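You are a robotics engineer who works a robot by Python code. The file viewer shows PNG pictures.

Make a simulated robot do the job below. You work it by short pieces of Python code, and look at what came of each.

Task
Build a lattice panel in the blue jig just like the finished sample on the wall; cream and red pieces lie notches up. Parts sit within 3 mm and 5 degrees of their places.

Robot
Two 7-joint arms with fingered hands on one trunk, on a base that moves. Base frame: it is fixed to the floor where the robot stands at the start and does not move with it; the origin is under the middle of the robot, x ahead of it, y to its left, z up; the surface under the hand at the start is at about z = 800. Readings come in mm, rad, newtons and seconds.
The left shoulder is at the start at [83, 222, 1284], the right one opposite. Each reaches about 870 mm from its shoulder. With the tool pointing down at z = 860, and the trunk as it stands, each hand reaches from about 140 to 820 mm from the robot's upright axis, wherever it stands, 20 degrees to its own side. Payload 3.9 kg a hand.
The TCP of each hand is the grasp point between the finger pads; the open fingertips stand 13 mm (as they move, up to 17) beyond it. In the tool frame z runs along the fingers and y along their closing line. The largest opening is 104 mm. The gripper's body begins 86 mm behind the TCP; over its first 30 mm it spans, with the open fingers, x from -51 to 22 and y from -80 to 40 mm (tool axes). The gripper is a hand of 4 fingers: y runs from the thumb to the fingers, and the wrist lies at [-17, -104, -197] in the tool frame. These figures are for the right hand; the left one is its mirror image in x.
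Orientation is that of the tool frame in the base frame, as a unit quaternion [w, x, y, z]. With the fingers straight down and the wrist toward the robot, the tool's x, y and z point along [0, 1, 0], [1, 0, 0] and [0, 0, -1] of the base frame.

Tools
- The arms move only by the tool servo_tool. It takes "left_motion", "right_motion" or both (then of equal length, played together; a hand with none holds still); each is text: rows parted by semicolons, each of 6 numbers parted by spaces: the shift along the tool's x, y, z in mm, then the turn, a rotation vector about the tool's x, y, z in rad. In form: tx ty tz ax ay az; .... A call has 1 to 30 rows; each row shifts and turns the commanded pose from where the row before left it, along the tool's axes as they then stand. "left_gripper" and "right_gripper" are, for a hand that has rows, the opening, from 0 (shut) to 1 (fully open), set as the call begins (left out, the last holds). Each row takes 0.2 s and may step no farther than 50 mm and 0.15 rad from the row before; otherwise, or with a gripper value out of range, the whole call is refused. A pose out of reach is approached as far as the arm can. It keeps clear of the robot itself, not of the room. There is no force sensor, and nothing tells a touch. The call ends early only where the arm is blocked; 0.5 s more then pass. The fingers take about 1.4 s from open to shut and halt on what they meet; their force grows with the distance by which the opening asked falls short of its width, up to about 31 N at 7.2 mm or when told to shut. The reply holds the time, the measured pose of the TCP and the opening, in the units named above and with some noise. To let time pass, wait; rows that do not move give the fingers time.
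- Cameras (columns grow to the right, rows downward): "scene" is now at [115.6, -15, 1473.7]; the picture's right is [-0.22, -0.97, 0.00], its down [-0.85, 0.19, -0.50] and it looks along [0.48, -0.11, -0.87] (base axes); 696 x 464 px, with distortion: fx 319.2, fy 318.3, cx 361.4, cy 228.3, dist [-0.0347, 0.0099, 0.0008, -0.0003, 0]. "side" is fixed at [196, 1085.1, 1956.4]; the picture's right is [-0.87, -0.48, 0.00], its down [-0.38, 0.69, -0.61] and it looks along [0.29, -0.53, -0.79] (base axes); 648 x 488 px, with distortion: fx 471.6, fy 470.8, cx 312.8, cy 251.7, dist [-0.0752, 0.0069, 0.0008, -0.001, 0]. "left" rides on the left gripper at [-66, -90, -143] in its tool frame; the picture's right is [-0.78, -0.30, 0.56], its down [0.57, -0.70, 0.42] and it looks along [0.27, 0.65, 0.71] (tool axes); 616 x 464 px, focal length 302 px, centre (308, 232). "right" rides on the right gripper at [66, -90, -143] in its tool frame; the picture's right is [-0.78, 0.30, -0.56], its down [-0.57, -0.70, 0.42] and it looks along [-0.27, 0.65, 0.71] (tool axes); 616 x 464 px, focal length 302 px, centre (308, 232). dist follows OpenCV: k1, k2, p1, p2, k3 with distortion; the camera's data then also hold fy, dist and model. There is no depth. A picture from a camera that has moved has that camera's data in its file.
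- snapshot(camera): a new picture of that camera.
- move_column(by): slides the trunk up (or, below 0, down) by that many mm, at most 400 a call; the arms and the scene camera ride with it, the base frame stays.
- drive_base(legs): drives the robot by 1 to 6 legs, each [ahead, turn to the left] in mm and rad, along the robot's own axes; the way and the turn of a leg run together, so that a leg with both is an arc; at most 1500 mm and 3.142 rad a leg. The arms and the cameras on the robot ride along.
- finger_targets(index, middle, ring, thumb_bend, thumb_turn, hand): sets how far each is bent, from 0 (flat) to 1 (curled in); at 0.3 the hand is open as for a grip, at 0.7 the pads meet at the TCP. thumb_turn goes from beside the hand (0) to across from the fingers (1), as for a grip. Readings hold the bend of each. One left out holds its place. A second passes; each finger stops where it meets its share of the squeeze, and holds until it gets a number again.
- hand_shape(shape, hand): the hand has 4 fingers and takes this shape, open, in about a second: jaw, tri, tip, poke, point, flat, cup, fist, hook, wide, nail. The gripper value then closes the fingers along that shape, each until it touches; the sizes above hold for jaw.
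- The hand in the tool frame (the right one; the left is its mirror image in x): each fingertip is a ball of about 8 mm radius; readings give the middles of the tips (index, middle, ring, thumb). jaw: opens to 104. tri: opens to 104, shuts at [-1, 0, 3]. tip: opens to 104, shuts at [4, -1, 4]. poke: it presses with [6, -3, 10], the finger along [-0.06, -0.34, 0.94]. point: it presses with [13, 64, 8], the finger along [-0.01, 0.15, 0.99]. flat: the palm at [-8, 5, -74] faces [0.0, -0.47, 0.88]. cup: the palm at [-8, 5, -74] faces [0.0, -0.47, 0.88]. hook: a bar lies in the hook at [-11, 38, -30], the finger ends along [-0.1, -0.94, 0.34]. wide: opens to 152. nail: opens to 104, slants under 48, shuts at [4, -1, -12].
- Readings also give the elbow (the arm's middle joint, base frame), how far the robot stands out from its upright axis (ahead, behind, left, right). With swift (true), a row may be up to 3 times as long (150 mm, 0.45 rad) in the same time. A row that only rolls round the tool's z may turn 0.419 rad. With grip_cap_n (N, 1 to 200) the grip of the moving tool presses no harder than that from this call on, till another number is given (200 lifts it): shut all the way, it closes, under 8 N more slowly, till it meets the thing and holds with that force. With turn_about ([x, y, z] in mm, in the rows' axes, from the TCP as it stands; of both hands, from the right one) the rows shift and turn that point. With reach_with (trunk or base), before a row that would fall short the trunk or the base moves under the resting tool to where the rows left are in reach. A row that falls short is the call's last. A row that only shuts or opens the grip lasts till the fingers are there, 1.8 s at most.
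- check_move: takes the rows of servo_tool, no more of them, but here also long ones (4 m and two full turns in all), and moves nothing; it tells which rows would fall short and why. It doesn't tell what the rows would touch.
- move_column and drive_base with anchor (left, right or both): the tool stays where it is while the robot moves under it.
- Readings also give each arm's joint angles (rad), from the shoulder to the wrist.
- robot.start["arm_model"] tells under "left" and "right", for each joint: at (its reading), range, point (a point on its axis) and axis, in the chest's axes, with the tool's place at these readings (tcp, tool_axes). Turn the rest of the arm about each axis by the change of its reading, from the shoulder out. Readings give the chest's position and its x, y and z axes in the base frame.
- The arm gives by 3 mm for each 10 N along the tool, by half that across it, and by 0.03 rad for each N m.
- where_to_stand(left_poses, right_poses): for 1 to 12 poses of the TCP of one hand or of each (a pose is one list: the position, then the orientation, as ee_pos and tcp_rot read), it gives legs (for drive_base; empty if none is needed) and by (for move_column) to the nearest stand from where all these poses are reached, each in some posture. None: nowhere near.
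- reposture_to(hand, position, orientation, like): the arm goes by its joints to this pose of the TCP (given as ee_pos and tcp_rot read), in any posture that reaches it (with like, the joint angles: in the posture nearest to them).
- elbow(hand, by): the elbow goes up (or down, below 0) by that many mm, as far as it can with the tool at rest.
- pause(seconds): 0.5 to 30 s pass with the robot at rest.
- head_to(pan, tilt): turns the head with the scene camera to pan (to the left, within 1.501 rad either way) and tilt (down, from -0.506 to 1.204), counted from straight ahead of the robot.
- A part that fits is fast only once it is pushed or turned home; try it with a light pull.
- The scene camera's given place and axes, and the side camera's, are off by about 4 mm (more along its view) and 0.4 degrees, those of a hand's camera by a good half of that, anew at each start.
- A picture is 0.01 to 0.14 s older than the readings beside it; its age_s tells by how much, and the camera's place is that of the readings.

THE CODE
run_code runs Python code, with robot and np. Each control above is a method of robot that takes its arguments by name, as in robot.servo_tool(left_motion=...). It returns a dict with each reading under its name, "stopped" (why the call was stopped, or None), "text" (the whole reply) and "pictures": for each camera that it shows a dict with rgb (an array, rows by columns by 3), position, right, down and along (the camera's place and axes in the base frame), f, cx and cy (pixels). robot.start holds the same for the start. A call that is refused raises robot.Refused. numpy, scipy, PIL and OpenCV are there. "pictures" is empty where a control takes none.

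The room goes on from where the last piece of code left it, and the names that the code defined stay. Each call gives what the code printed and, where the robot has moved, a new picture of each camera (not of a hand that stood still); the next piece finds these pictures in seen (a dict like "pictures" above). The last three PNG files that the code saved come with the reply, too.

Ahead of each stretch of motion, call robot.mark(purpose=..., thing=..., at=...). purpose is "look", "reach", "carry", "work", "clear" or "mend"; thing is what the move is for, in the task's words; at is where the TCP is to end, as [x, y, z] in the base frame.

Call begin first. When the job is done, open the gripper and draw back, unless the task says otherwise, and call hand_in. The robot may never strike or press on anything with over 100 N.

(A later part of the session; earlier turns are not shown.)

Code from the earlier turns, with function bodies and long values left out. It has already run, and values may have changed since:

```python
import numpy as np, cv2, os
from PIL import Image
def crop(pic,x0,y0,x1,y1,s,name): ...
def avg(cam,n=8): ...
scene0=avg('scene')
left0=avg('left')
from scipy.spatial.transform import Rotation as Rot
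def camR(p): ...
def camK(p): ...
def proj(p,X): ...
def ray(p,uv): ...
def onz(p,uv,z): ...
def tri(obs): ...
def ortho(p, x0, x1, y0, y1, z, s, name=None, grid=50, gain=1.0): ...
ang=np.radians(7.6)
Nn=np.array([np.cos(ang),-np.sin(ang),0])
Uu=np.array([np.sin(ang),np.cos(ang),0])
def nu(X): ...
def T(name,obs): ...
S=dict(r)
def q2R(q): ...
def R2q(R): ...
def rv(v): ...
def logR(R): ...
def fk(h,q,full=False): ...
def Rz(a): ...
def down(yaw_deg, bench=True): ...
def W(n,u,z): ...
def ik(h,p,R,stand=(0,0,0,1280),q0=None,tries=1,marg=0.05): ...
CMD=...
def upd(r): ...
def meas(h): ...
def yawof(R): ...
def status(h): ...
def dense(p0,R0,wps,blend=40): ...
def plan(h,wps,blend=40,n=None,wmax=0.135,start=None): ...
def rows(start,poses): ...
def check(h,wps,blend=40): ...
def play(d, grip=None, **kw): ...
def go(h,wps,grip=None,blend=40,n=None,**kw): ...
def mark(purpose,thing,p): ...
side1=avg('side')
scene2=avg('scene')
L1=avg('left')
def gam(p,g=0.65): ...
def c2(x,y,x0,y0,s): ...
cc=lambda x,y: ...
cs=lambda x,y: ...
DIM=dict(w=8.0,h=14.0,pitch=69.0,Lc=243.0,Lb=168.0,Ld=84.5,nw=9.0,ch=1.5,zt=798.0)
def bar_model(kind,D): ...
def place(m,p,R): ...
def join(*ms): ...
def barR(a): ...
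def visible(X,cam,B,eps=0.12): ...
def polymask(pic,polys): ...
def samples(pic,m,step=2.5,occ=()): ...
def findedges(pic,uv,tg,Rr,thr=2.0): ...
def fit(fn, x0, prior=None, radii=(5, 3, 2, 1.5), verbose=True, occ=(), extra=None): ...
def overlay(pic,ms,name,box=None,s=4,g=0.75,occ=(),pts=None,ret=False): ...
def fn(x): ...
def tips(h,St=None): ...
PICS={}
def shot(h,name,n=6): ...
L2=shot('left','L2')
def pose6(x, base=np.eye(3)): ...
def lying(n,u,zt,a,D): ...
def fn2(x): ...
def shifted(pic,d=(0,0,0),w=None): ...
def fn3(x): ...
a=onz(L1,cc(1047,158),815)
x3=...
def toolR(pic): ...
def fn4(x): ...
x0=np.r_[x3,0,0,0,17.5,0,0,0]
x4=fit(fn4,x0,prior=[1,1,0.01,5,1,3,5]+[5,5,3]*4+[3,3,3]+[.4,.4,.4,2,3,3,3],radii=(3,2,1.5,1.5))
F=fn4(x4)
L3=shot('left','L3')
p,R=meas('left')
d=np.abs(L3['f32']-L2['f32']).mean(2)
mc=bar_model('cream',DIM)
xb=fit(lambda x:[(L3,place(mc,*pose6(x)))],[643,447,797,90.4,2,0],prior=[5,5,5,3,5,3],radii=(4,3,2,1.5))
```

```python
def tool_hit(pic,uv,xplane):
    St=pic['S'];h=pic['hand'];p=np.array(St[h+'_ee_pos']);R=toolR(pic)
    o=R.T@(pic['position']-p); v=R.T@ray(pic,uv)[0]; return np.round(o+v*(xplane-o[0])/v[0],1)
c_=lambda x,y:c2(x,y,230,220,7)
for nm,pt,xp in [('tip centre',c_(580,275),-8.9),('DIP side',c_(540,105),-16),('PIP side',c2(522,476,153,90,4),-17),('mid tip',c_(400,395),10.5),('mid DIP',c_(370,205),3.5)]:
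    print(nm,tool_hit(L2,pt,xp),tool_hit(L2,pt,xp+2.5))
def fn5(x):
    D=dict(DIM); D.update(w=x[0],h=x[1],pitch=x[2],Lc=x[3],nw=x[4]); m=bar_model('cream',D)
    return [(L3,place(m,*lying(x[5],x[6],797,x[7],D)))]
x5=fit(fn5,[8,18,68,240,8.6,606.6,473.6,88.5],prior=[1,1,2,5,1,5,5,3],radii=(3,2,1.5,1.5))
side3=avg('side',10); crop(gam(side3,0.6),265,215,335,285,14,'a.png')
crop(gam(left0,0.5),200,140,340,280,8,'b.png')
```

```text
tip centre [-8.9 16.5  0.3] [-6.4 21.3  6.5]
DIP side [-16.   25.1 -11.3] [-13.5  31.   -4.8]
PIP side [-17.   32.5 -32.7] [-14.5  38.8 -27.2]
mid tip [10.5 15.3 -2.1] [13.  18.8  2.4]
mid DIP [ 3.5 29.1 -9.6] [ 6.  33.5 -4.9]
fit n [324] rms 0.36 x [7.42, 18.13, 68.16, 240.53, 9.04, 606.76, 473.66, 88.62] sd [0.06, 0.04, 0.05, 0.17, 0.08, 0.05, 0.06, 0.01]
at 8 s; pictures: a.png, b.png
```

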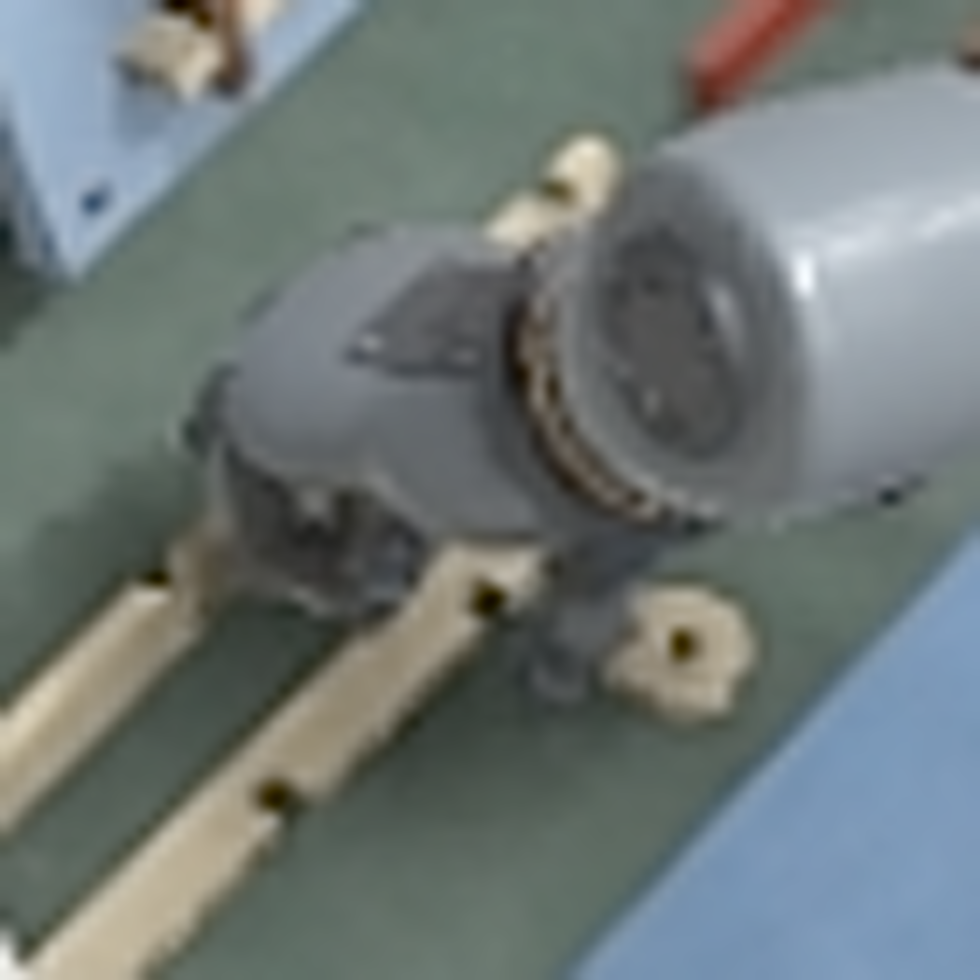

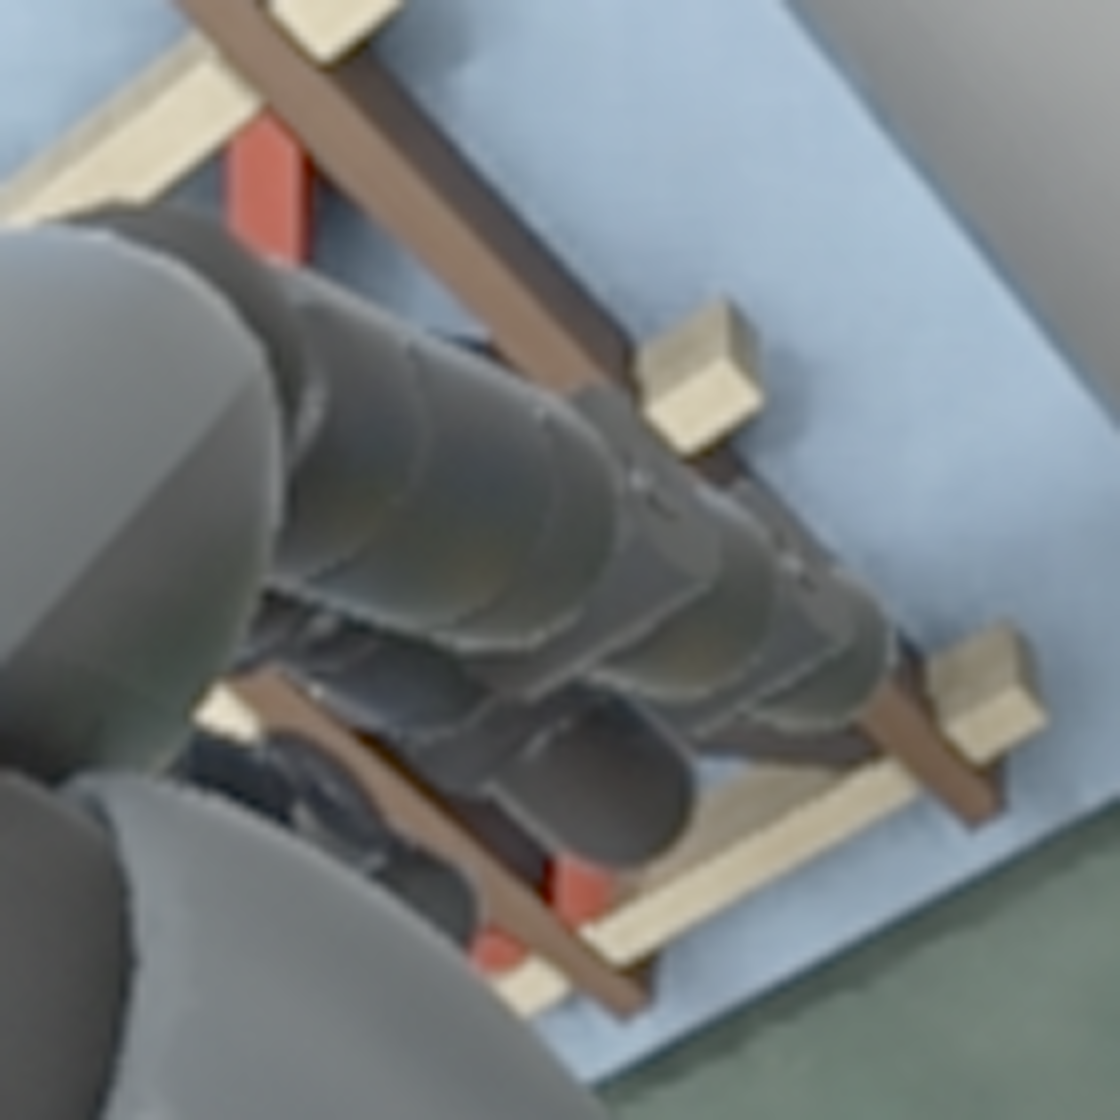

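```python
DIM.update(w=7.8,h=18.0,pitch=68.0,Lc=240.0,nw=8.8,Ld=84.0,zt=797.3)
T('brown end',[(L1,(312,186)),(L2,(217,103))]); T('cream end',[(L1,(283,189.5)),(L2,(173.5,108))])
for nm,uv in [('a',(250,124)),('b',(330,45)),('c',(203,163))]: pass
def ortho_nu(p,n0,n1,u0,u1,z,s,name=None,grid=50,g=0.75,ret=False):
    H=int((n1-n0)*s);W_=int((u1-u0)*s)
    ns=n1-(np.arange(H)+0.5)/s; us=u1-(np.arange(W_)+0.5)/s
    X=ns[:,None,None]*Nn+us[None,:,None]*Uu+np.array([0,0,z])
    uv=(proj(p,X)-0.5).astype(np.float32)
    im=cv2.remap(p.get('f32',p['rgb'].astype(np.float32)),uv[...,0],uv[...,1],cv2.INTER_CUBIC)
    im=np.clip((np.clip(im,0,255)/255)**g*265,0,255).astype(np.uint8)
    if grid:
        ov=im.copy()
        for x in np.arange(np.ceil(n0/grid)*grid,n1,grid):
            r=int((n1-x)*s); cv2.line(ov,(0,r),(W_,r),(255,255,255),1); cv2.putText(im,str(int(x)),(2,r-2),0,0.45,(255,255,0),1)
        for y in np.arange(np.ceil(u0/grid)*grid,u1,grid):
            c=int((u1-y)*s); cv2.line(ov,(c,0),(c,H),(255,255,255),1); cv2.putText(im,str(int(y)),(c+2,12),0,0.45,(255,255,0),1)
        im=cv2.addWeighted(im,0.8,ov,0.2,0)
    if name: Image.fromarray(im).save(name)
    if ret: return im
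ortho_nu(scene2,290,770,-150,650,815,1.9,'a.png')
ortho_nu(scene0,290,770,-680,120,815,1.9,'b.png')
ortho_nu(side1,480,780,900,1200,815,3.5,'c.png')
```

```text
brown end [723.1 325.  895.8] nu [673.8 417.8 895.8] [array([-0.17,  0.19]), array([ 0.23, -0.28])]
cream end [728.1 343.1 908.7] nu [676.3 436.3 908.7] [array([-0.41,  0.52]), array([ 0.56, -0.76])]
at 8 s; pictures: a.png, b.png, c.png
```

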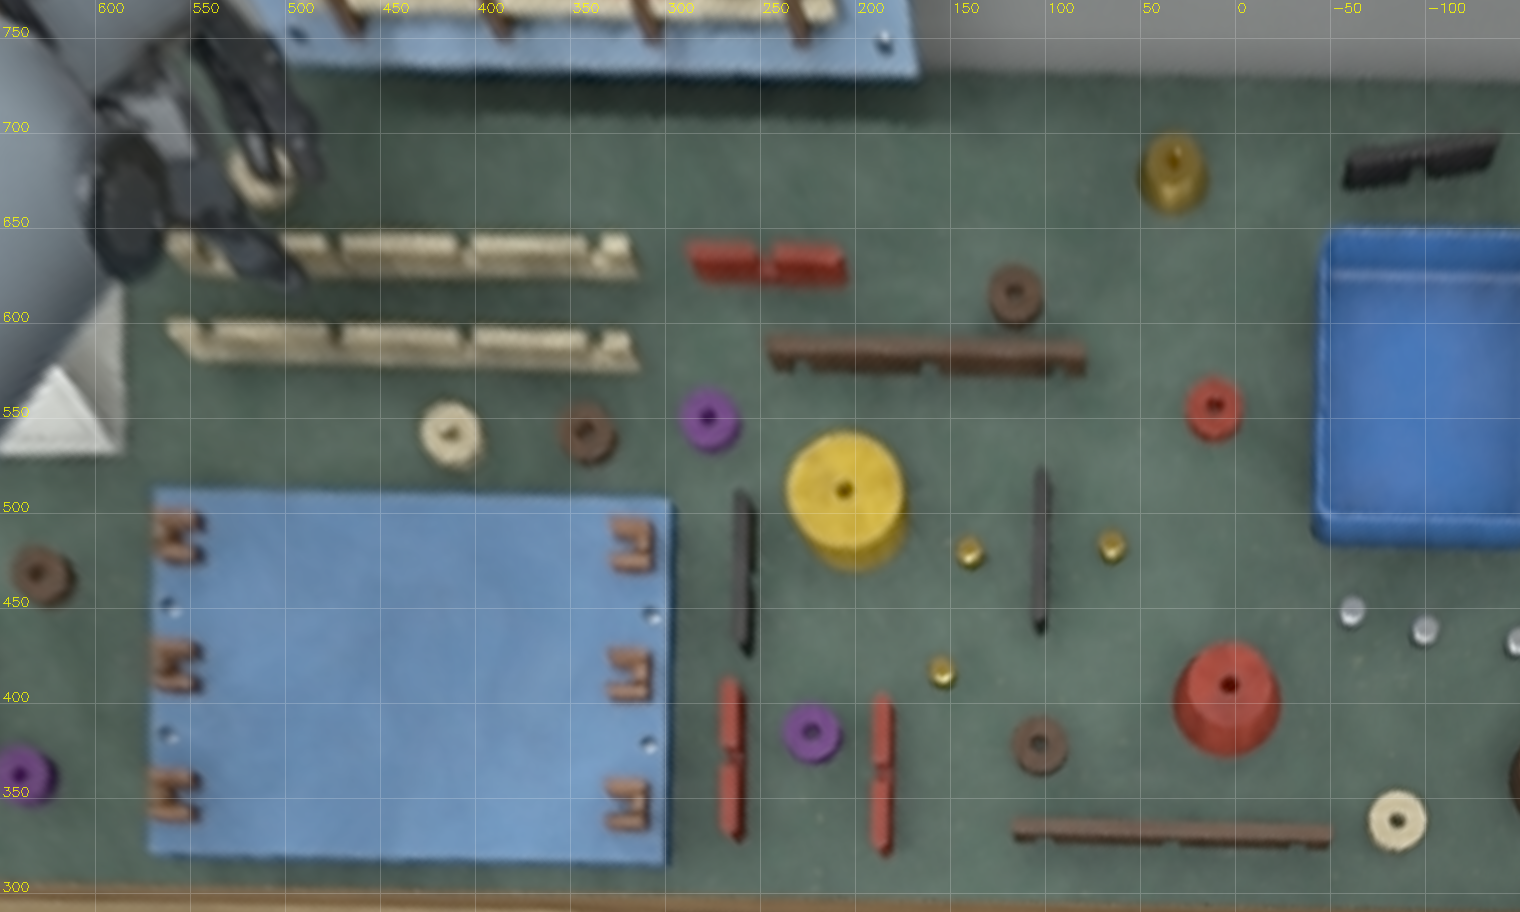

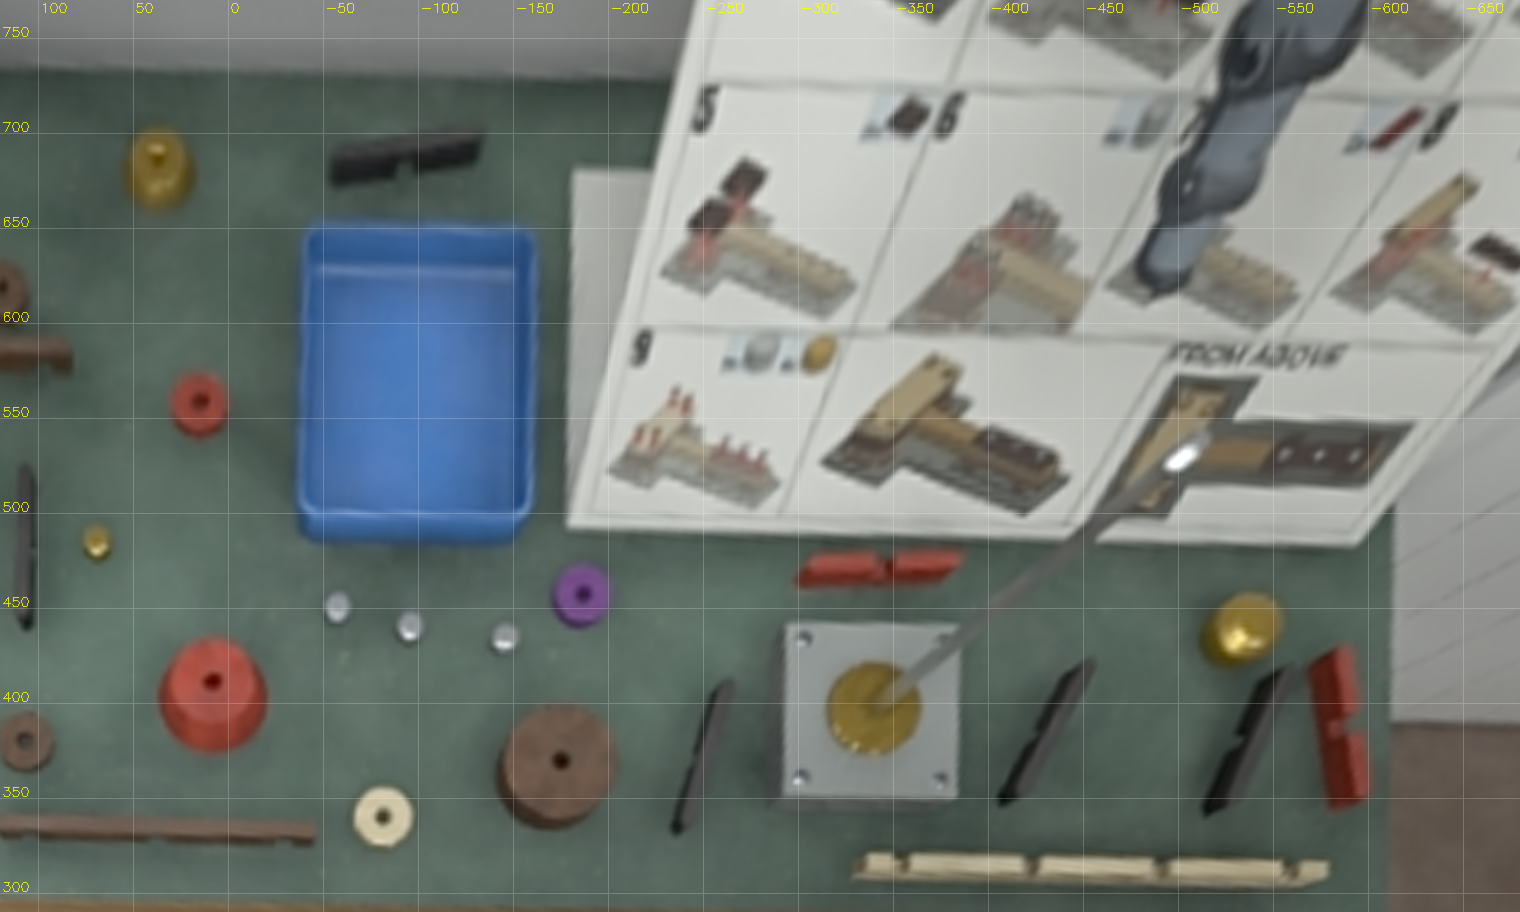

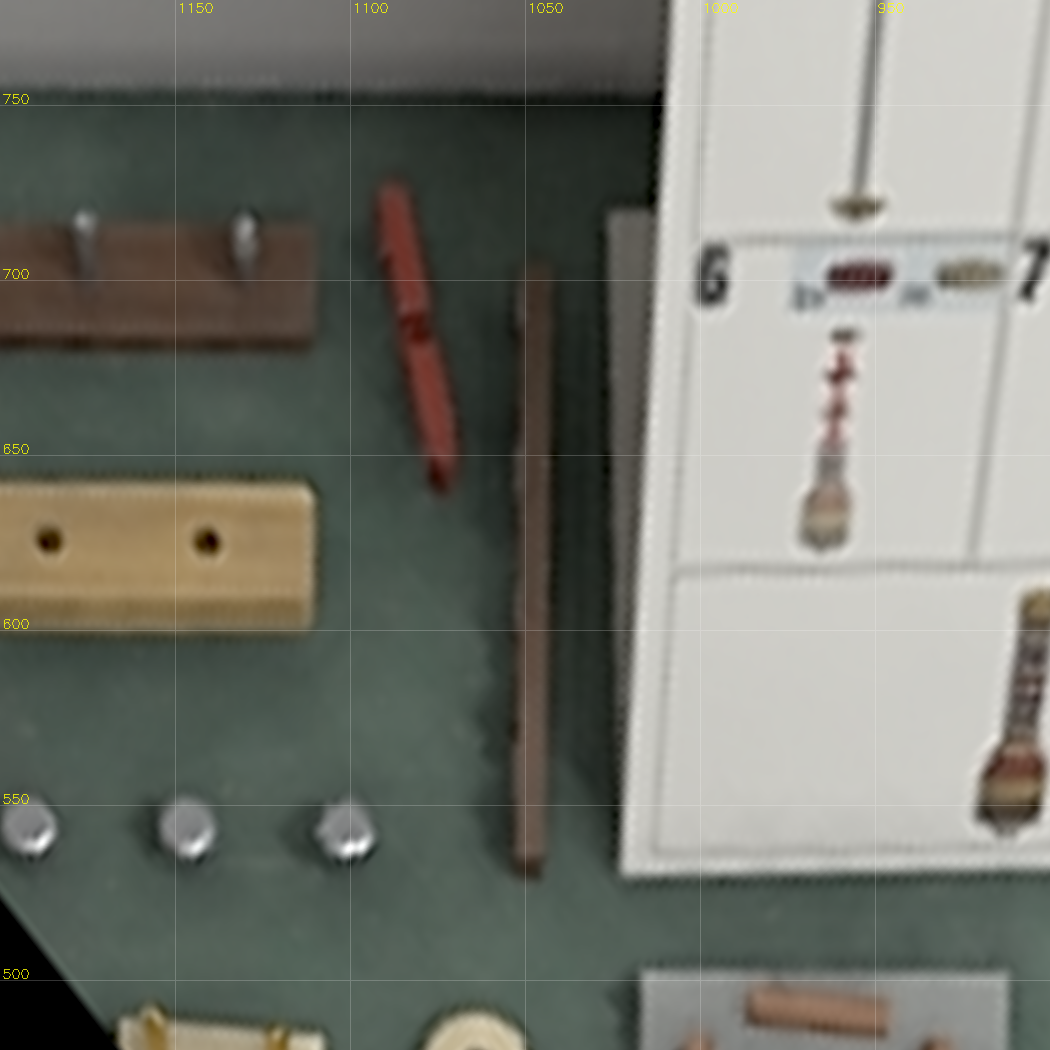

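```python
import time
mark('reach','cream piece',W(644,503,814))
r=go('left',[(W(594,443.5,848),down(-0.9),20),(W(644,503,850),down(0.3),35)],grip=0.24,blend=15)
L4=shot('left','L4')
p,R=meas('left'); print(R.T@(L4['position']-p))
HM_L=[[(0,268),(120,190),(210,162),(285,195),(328,260),(305,300),(288,300),(300,310),(340,312),(347,345),(335,365),(245,385),(180,325),(70,464),(0,464)]]
polymask(L4,HM_L)
mc=bar_model('cream',DIM)
xb=fit(lambda x:[(L4,place(mc,*pose6(x)))],[643,447,797,90.4,0,0],prior=[5,5,5,3,5,3],radii=(4,3,2,1.5))
xa=fit(lambda x:[(L4,place(mc,*lying(x[0],x[1],x[2],x[3],DIM)))],[606.8,473.7,797,88.6],prior=[5,5,5,3],radii=(4,3,2,1.5))
overlay(L4,[place(mc,*pose6(xb)),place(mc,*lying(*xa,DIM))],'a.png',s=4)
```

```text
left t 9.7 nu [644.2 503.2 850.2] yaw 0.22 err [0.2 0.2 0.2] rot [-0.16  0.01 -0.08] gap 25.0 stopped None
   tips [[-9.2, 20.3, 4.3], [10.9, 19.9, 4.2], [29.7, -7.2, -54.0], [0.1, -20.8, 3.3]] q [0.738, 0.867, -0.859, 0.969, 1.206, -0.627, 0.03] elbow [ 216.6  437.1 1154.8] chest [0.4, 0.8, 1279.4]
[ -66.94555619  -90.98047795 -143.12814237]
fit n [395] rms 0.51 x [641.7, 446.26, 800.03, 90.61, -0.88, -1.11] sd [0.15, 0.08, 0.33, 0.09, 0.1, 0.18]
fit n [528] rms 0.39 x [606.86, 472.15, 797.9, 88.62] sd [0.02, 0.03, 0.07, 0.01]
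overlay box (234, 108, 616, 464) scale 3.0
at 10 s; pictures: scene, left, side, a.png
```

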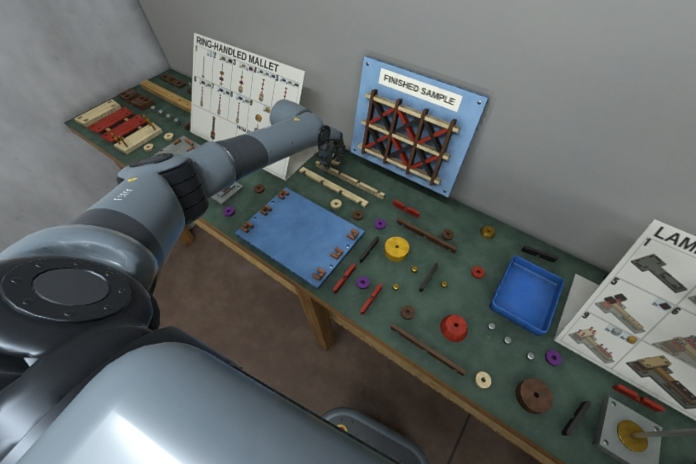

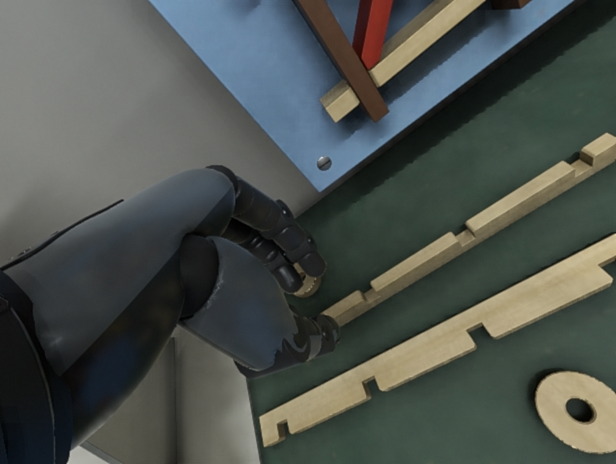

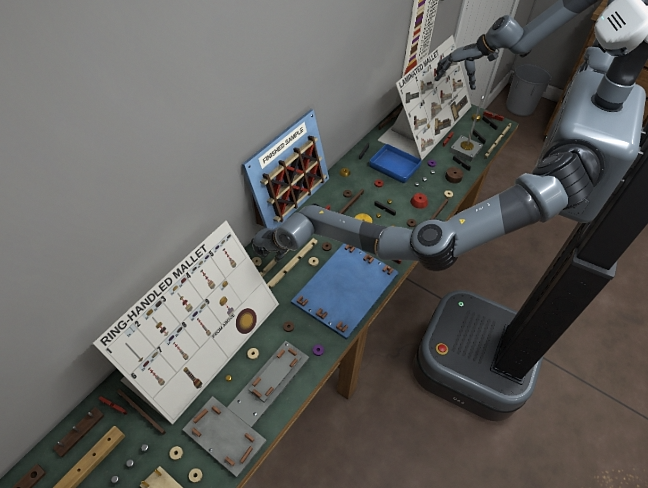

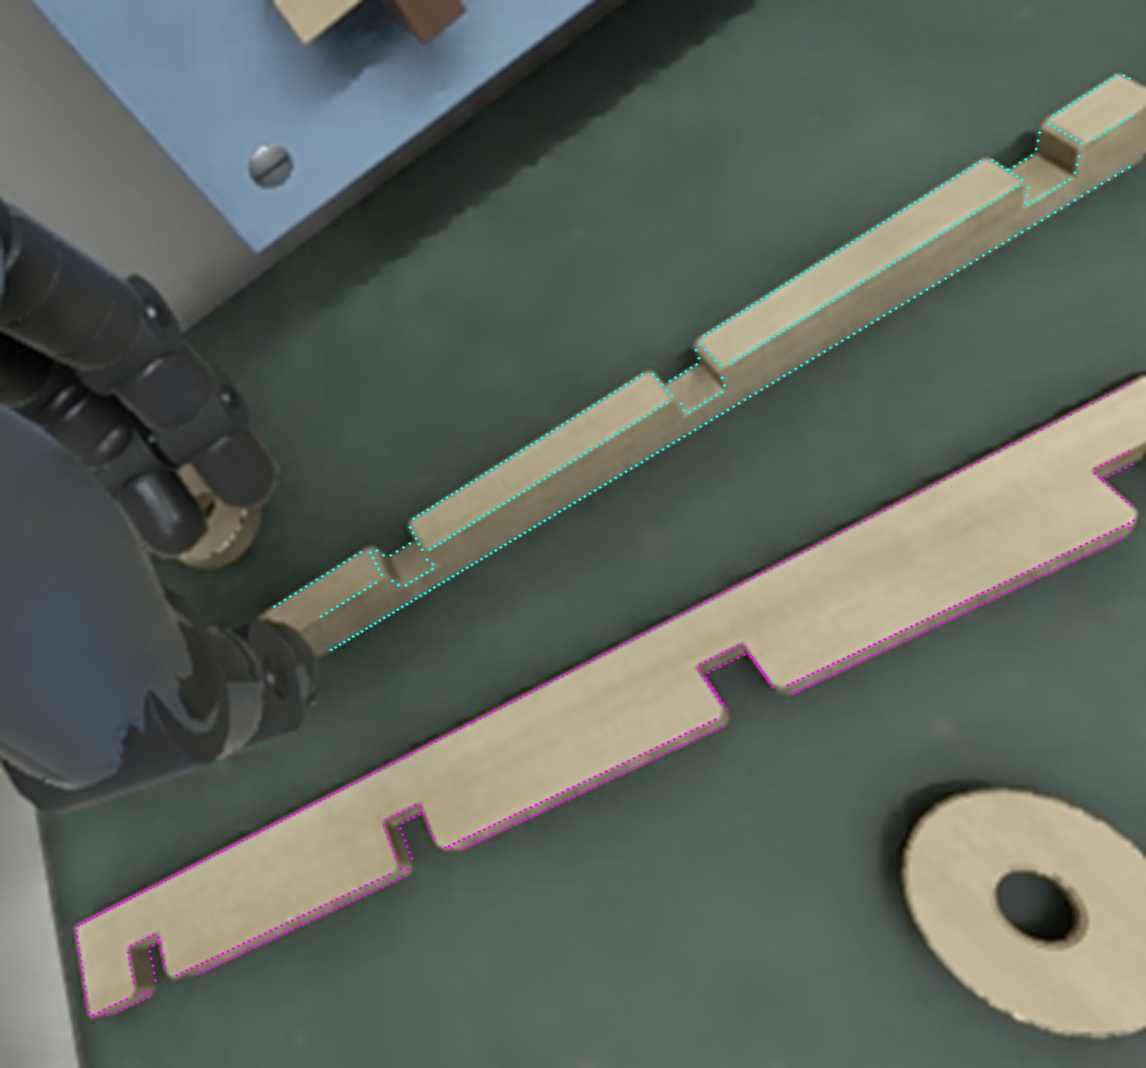

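```python
r=go('left',[(W(644.2,503,814),down(0.5),13)])
L5=shot('left','L5'); polymask(L5,HM_L)
p,R=meas('left'); print(R.T@(L5['position']-p))
xb=fit(lambda x:[(L5,place(mc,*pose6(x)))],[643,446.5,798,90.5,0,0],prior=[5,5,5,3,5,3],radii=(4,3,2,1.5))
xa=fit(lambda x:[(L5,place(mc,*lying(x[0],x[1],x[2],x[3],DIM)))],[606.8,473.7,797,88.6],prior=[5,5,5,3],radii=(4,3,2,1.5))
overlay(L5,[place(mc,*pose6(xb)),place(mc,*lying(*xa,DIM))],'a.png',s=4,pts=[(t,8) for t in tips('left')])
```

```text
left t 11.0 nu [642.2 503.1 813.3] yaw 0.54 err [-2.   0.1 -0.7] rot [0.   0.   0.04] gap 25.0 stopped None
   tips [[-9.2, 20.3, 4.3], [10.9, 19.9, 4.2], [29.7, -7.2, -54.0], [0.1, -20.8, 3.3]] q [0.75, 0.773, -0.867, 0.815, 1.239, -0.567, -0.063] elbow [ 229.1  412.8 1141.3] chest [0.7, 0.7, 1279.4]
[ -65.99131875  -89.47069828 -144.8       ]
fit n [437] rms 0.50 x [642.05, 447.47, 800.67, 90.53, -1.13, -0.67] sd [0.12, 0.06, 0.21, 0.07, 0.09, 0.12]
fit n [548] rms 0.41 x [606.93, 473.5, 799.36, 88.68] sd [0.02, 0.04, 0.06, 0.01]
overlay box (195, 57, 616, 464) scale 2.5
at 11 s; pictures: scene, left, side, a.png
```

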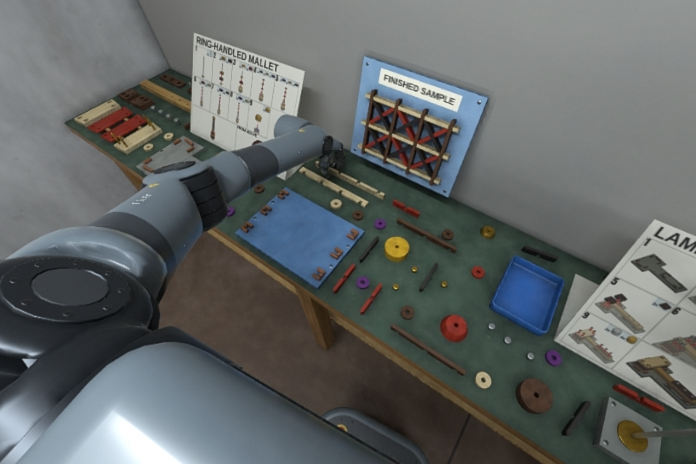

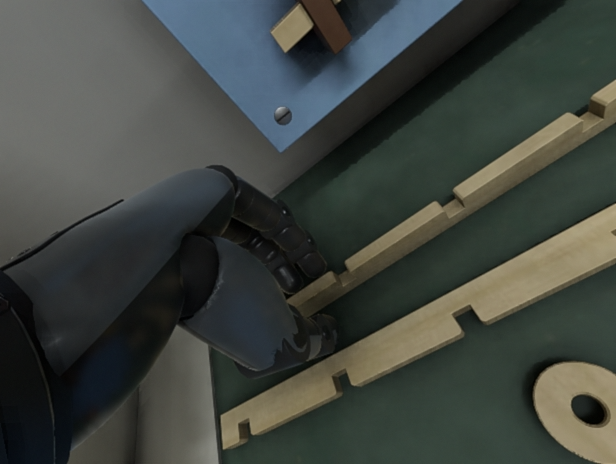

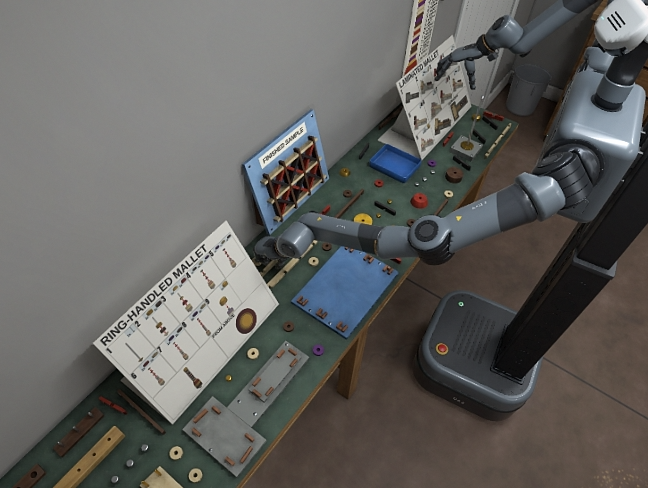

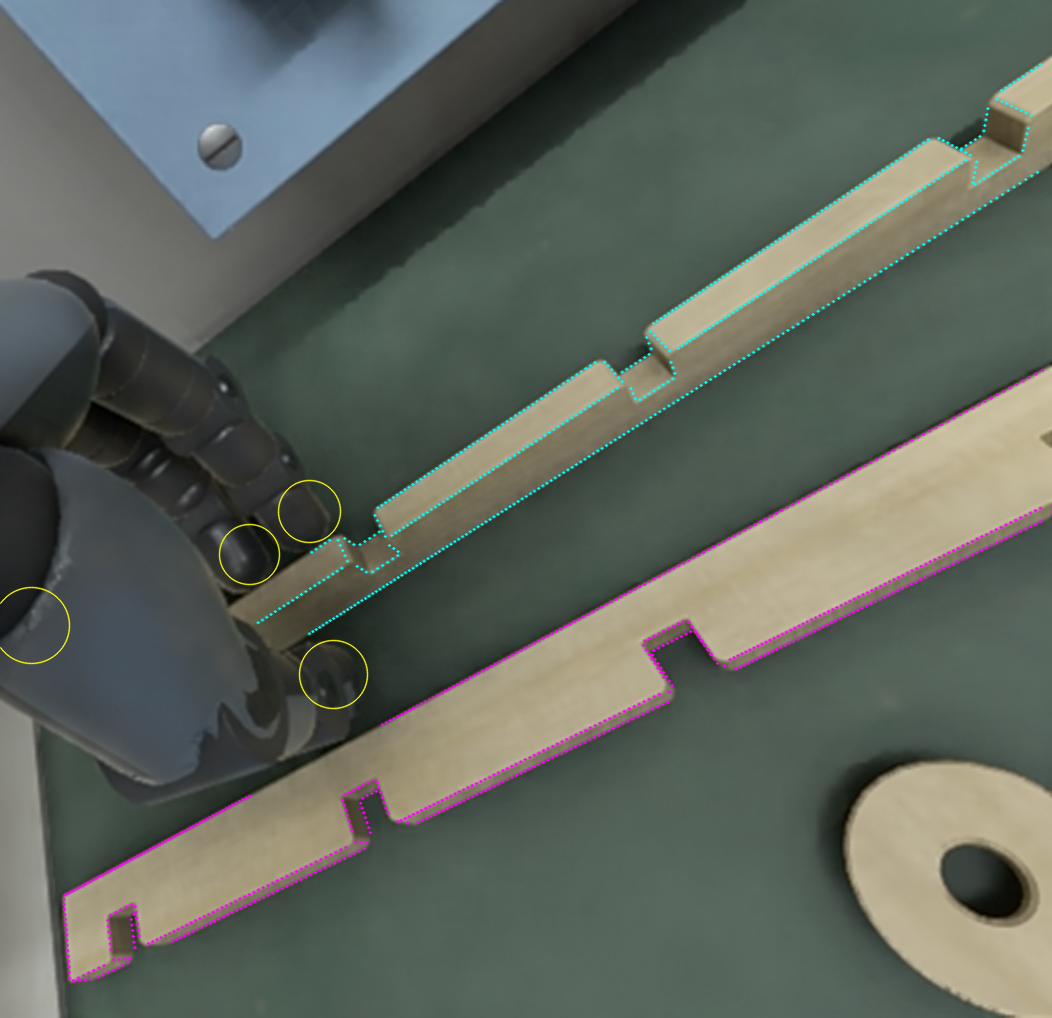

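```python
def grip(h,val,cap=None,n=1):
    kw={} if cap is None else dict(grip_cap_n=cap)
    r=play({h:[CMD[h]]*n},{h:val},**kw); status(h); return r
def shot(h,name,n=6,mask=None):
    p=avg(h,n); p['S']=dict(S); p['hand']=h; p['cmd']=CMD[h]; PICS[name]=p
    if mask is not None: polymask(p,mask)
    return p
L4['cmd']=(W(644,503,850),down(0.3)); L5['cmd']=CMD['left']; L3['cmd']=L2['cmd']=(W(596.4,443.5,814),down(-0.9)); L1['cmd']=(W(590,445,905),down(0))
r=grip('left',0,12)
HM_Lc=[[(0,268),(120,190),(210,162),(280,195),(322,265),(312,288),(300,300),(328,305),(335,340),(325,360),(245,380),(180,325),(70,464),(0,464)]]
L6=shot('left','L6',mask=HM_Lc)
p,R=meas('left'); print(R.T@(L6['position']-p))
xb=fit(lambda x:[(L6,place(mc,*pose6(x)))],xb,prior=[5,5,5,3,5,3],radii=(6,4,3,2,1.5))
overlay(L6,[place(mc,*pose6(xb))],'a.png',box=(200,60,616,400),s=3.5,pts=[(t,8) for t in tips('left')])
```

```text
left t 12.5 nu [642.4 502.9 813.3] yaw 0.54 err [-1.8 -0.1 -0.7] rot [ 0.08 -0.09  0.04] gap 3.8 stopped None
   tips [[-7.3, 8.1, 4.2], [11.4, 7.3, 4.0], [30.5, -7.3, -55.6], [-0.2, -12.7, 2.8]] q [0.752, 0.771, -0.869, 0.812, 1.237, -0.565, -0.063] elbow [ 229.7  416.3 1144.2] chest [0.4, 0.7, 1279.4]
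[ -65.88560895  -89.3656517  -145.01747077]
fit n [433] rms 0.53 x [638.68, 447.59, 800.83, 91.32, 0.01, -0.9] sd [0.11, 0.05, 0.2, 0.07, 0.09, 0.12]
overlay box (200, 60, 616, 400) scale 3.5
at 12 s; pictures: scene, left, side, a.png
```

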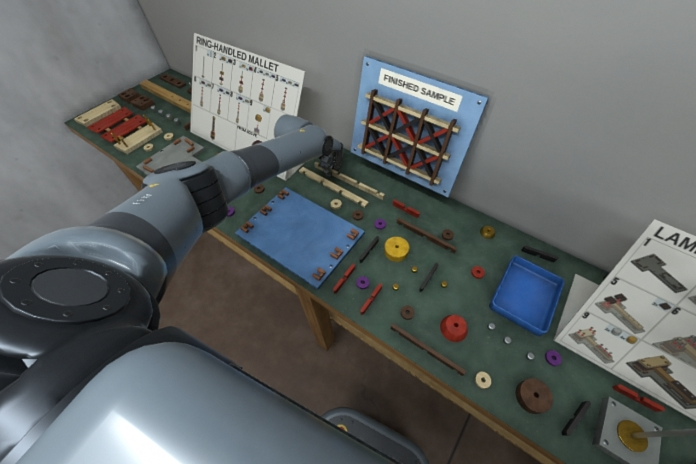

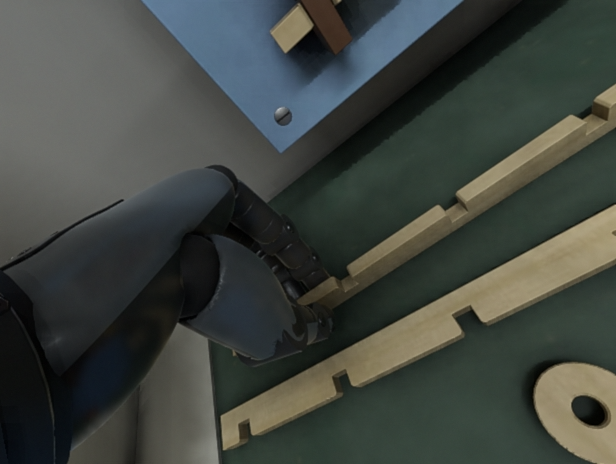

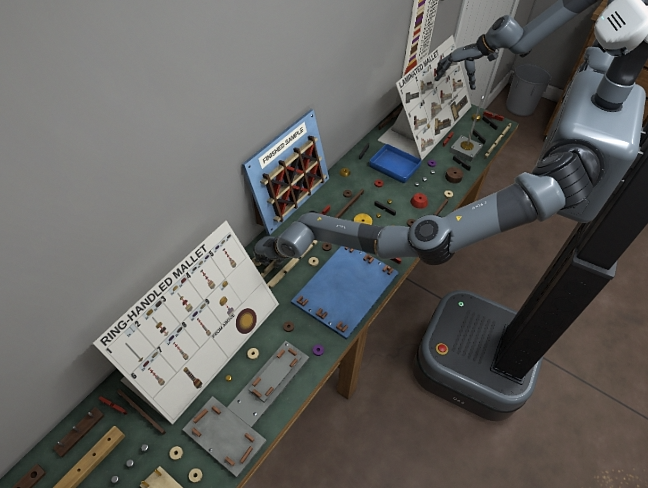

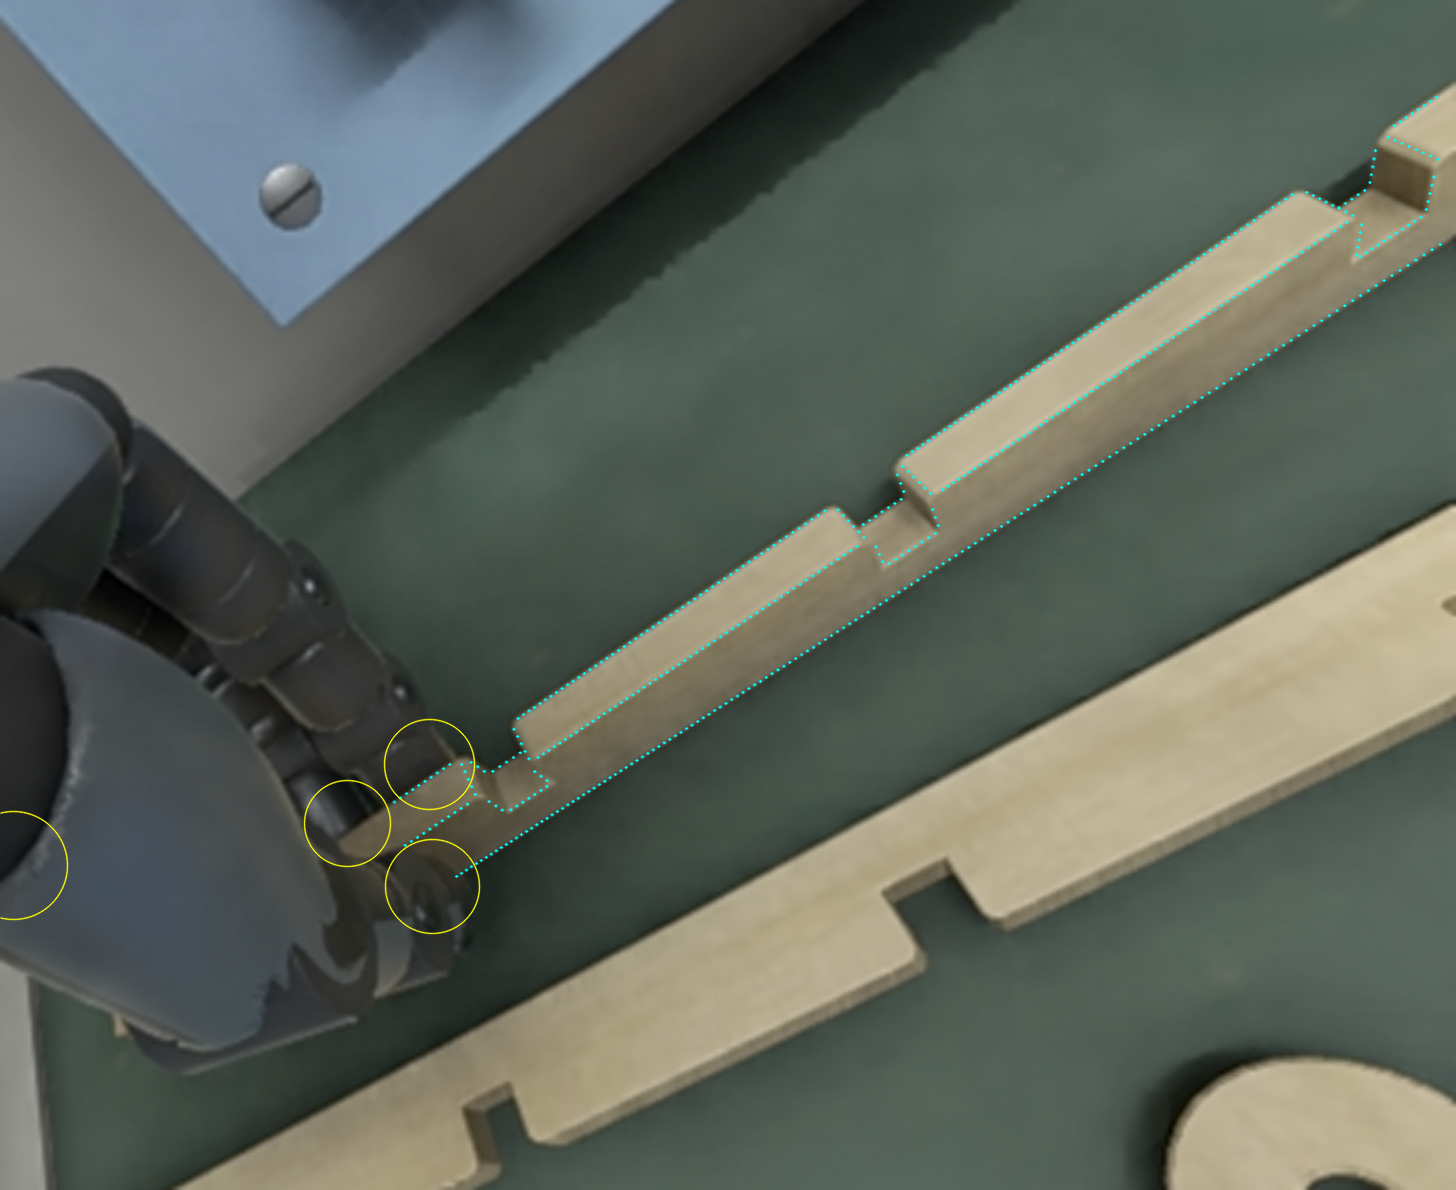

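```python
mark('carry','cream piece',W(495,499,823))
r=go('left',[(W(642,503,850),down(0.5),18),(W(495,499,850),down(-1.6),40),(W(495,499,843),down(-1.6),20)],blend=20)
L7=shot('left','L7',mask=HM_Lc)
crop(gam(L7,0.75),0,0,616,464,2.4,'a.png')
```

```text
left t 14.5 nu [495.5 499.7 842.9] yaw -1.48 err [ 0.5  0.7 -0.1] rot [0.09 0.07 0.12] gap 1.6 stopped None
   tips [[-6.5, 8.9, 4.2], [10.7, 7.3, 4.6], [30.7, -5.1, -64.1], [-0.5, -11.2, 2.6]] q [0.236, 1.281, -0.749, 1.644, 0.944, -0.482, 0.414] elbow [  69.1  503.3 1190. ] chest [-0.2, -0.2, 1280.9]
at 14 s; pictures: scene, left, side, a.png
```

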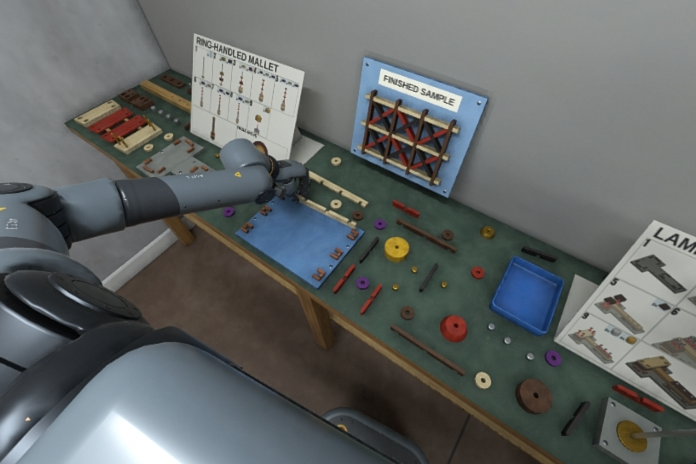

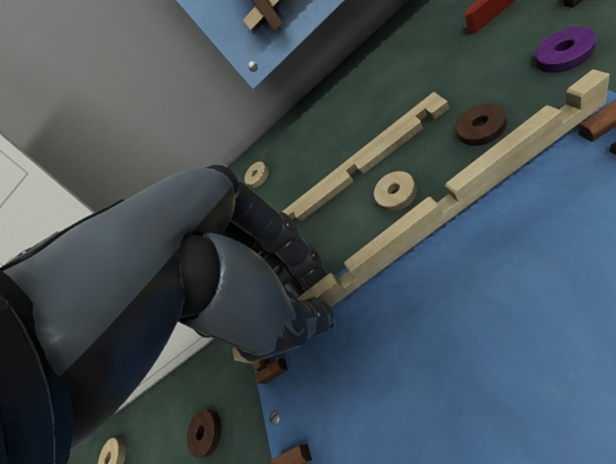

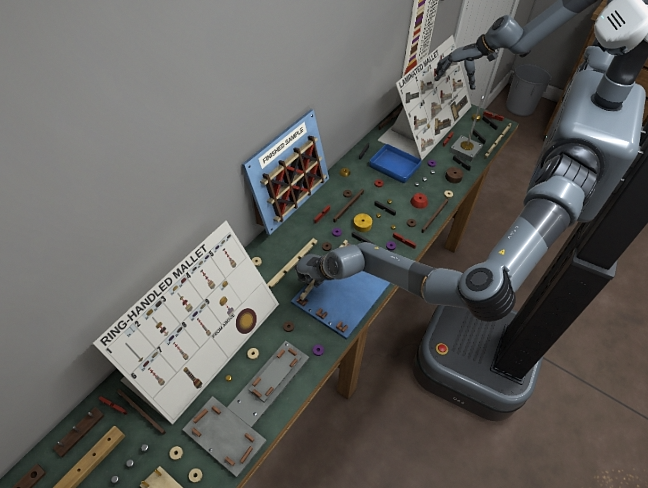

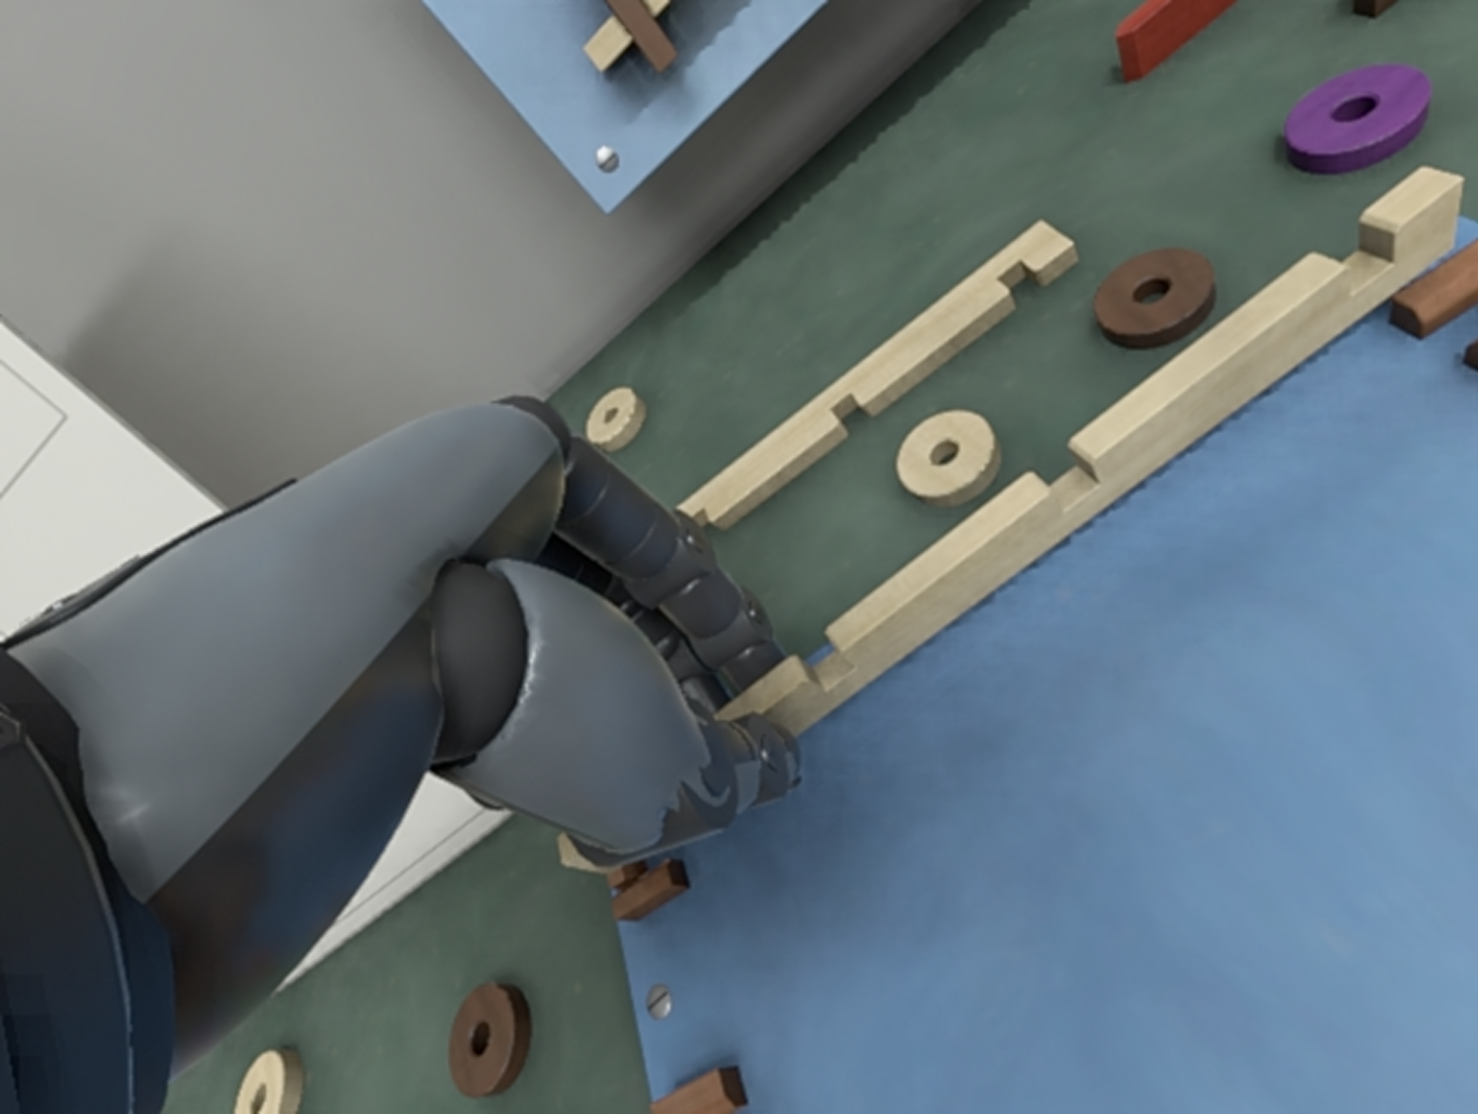

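```python
def carried(x,picA,picB):
    # pose x (n,u,z,yaw,roll,pitch) seen in picA, moved rigidly with the camera to picB
    p,R=pose6(x); RA=camR(picA); RB=camR(picB); D=RB.T@RA
    return topose6(picB['position']+D@(p-picA['position']),D@R)
def topose6(p,R):
    e=Rot.from_matrix(Rz(ang)@R).as_euler('ZYX',degrees=True)
    return np.array([p@Nn,p@Uu,p[2],e[0],e[2],e[1]])
x0=carried(xb,L6,L7); print(np.round(x0,2))
xh=fit(lambda x:[(L7,place(mc,*pose6(x)))],x0,prior=[5,5,5,5,8,5],radii=(10,7,5,3,2,1.5))
overlay(L7,[place(mc,*pose6(xh))],'a.png',box=(200,40,616,400),s=3.5,pts=[(t,8) for t in tips('left')])
crop(gam(L7,0.6),220,330,340,464,8,'b.png')
A=cv2.resize(gam(L7,0.6)[60:170,556:616],None,fx=9,fy=9,interpolation=cv2.INTER_CUBIC); B=cv2.resize(gam(left0,0.6)[409:464,292:347],None,fx=18,fy=18,interpolation=cv2.INTER_CUBIC)
Image.fromarray(np.concatenate([A,B],1)).save('c.png')
```

```text
[ 4.8747e+02  4.4307e+02  8.2919e+02  8.9200e+01  1.7000e-01 -9.4000e-01]
fit n [248] rms 0.85 x [491.49, 442.17, 827.68, 85.07, 0.12, 3.63] sd [0.14, 0.06, 0.22, 0.13, 0.22, 0.22]
overlay box (200, 40, 616, 400) scale 3.0
at 14 s; pictures: a.png, b.png, c.png
```

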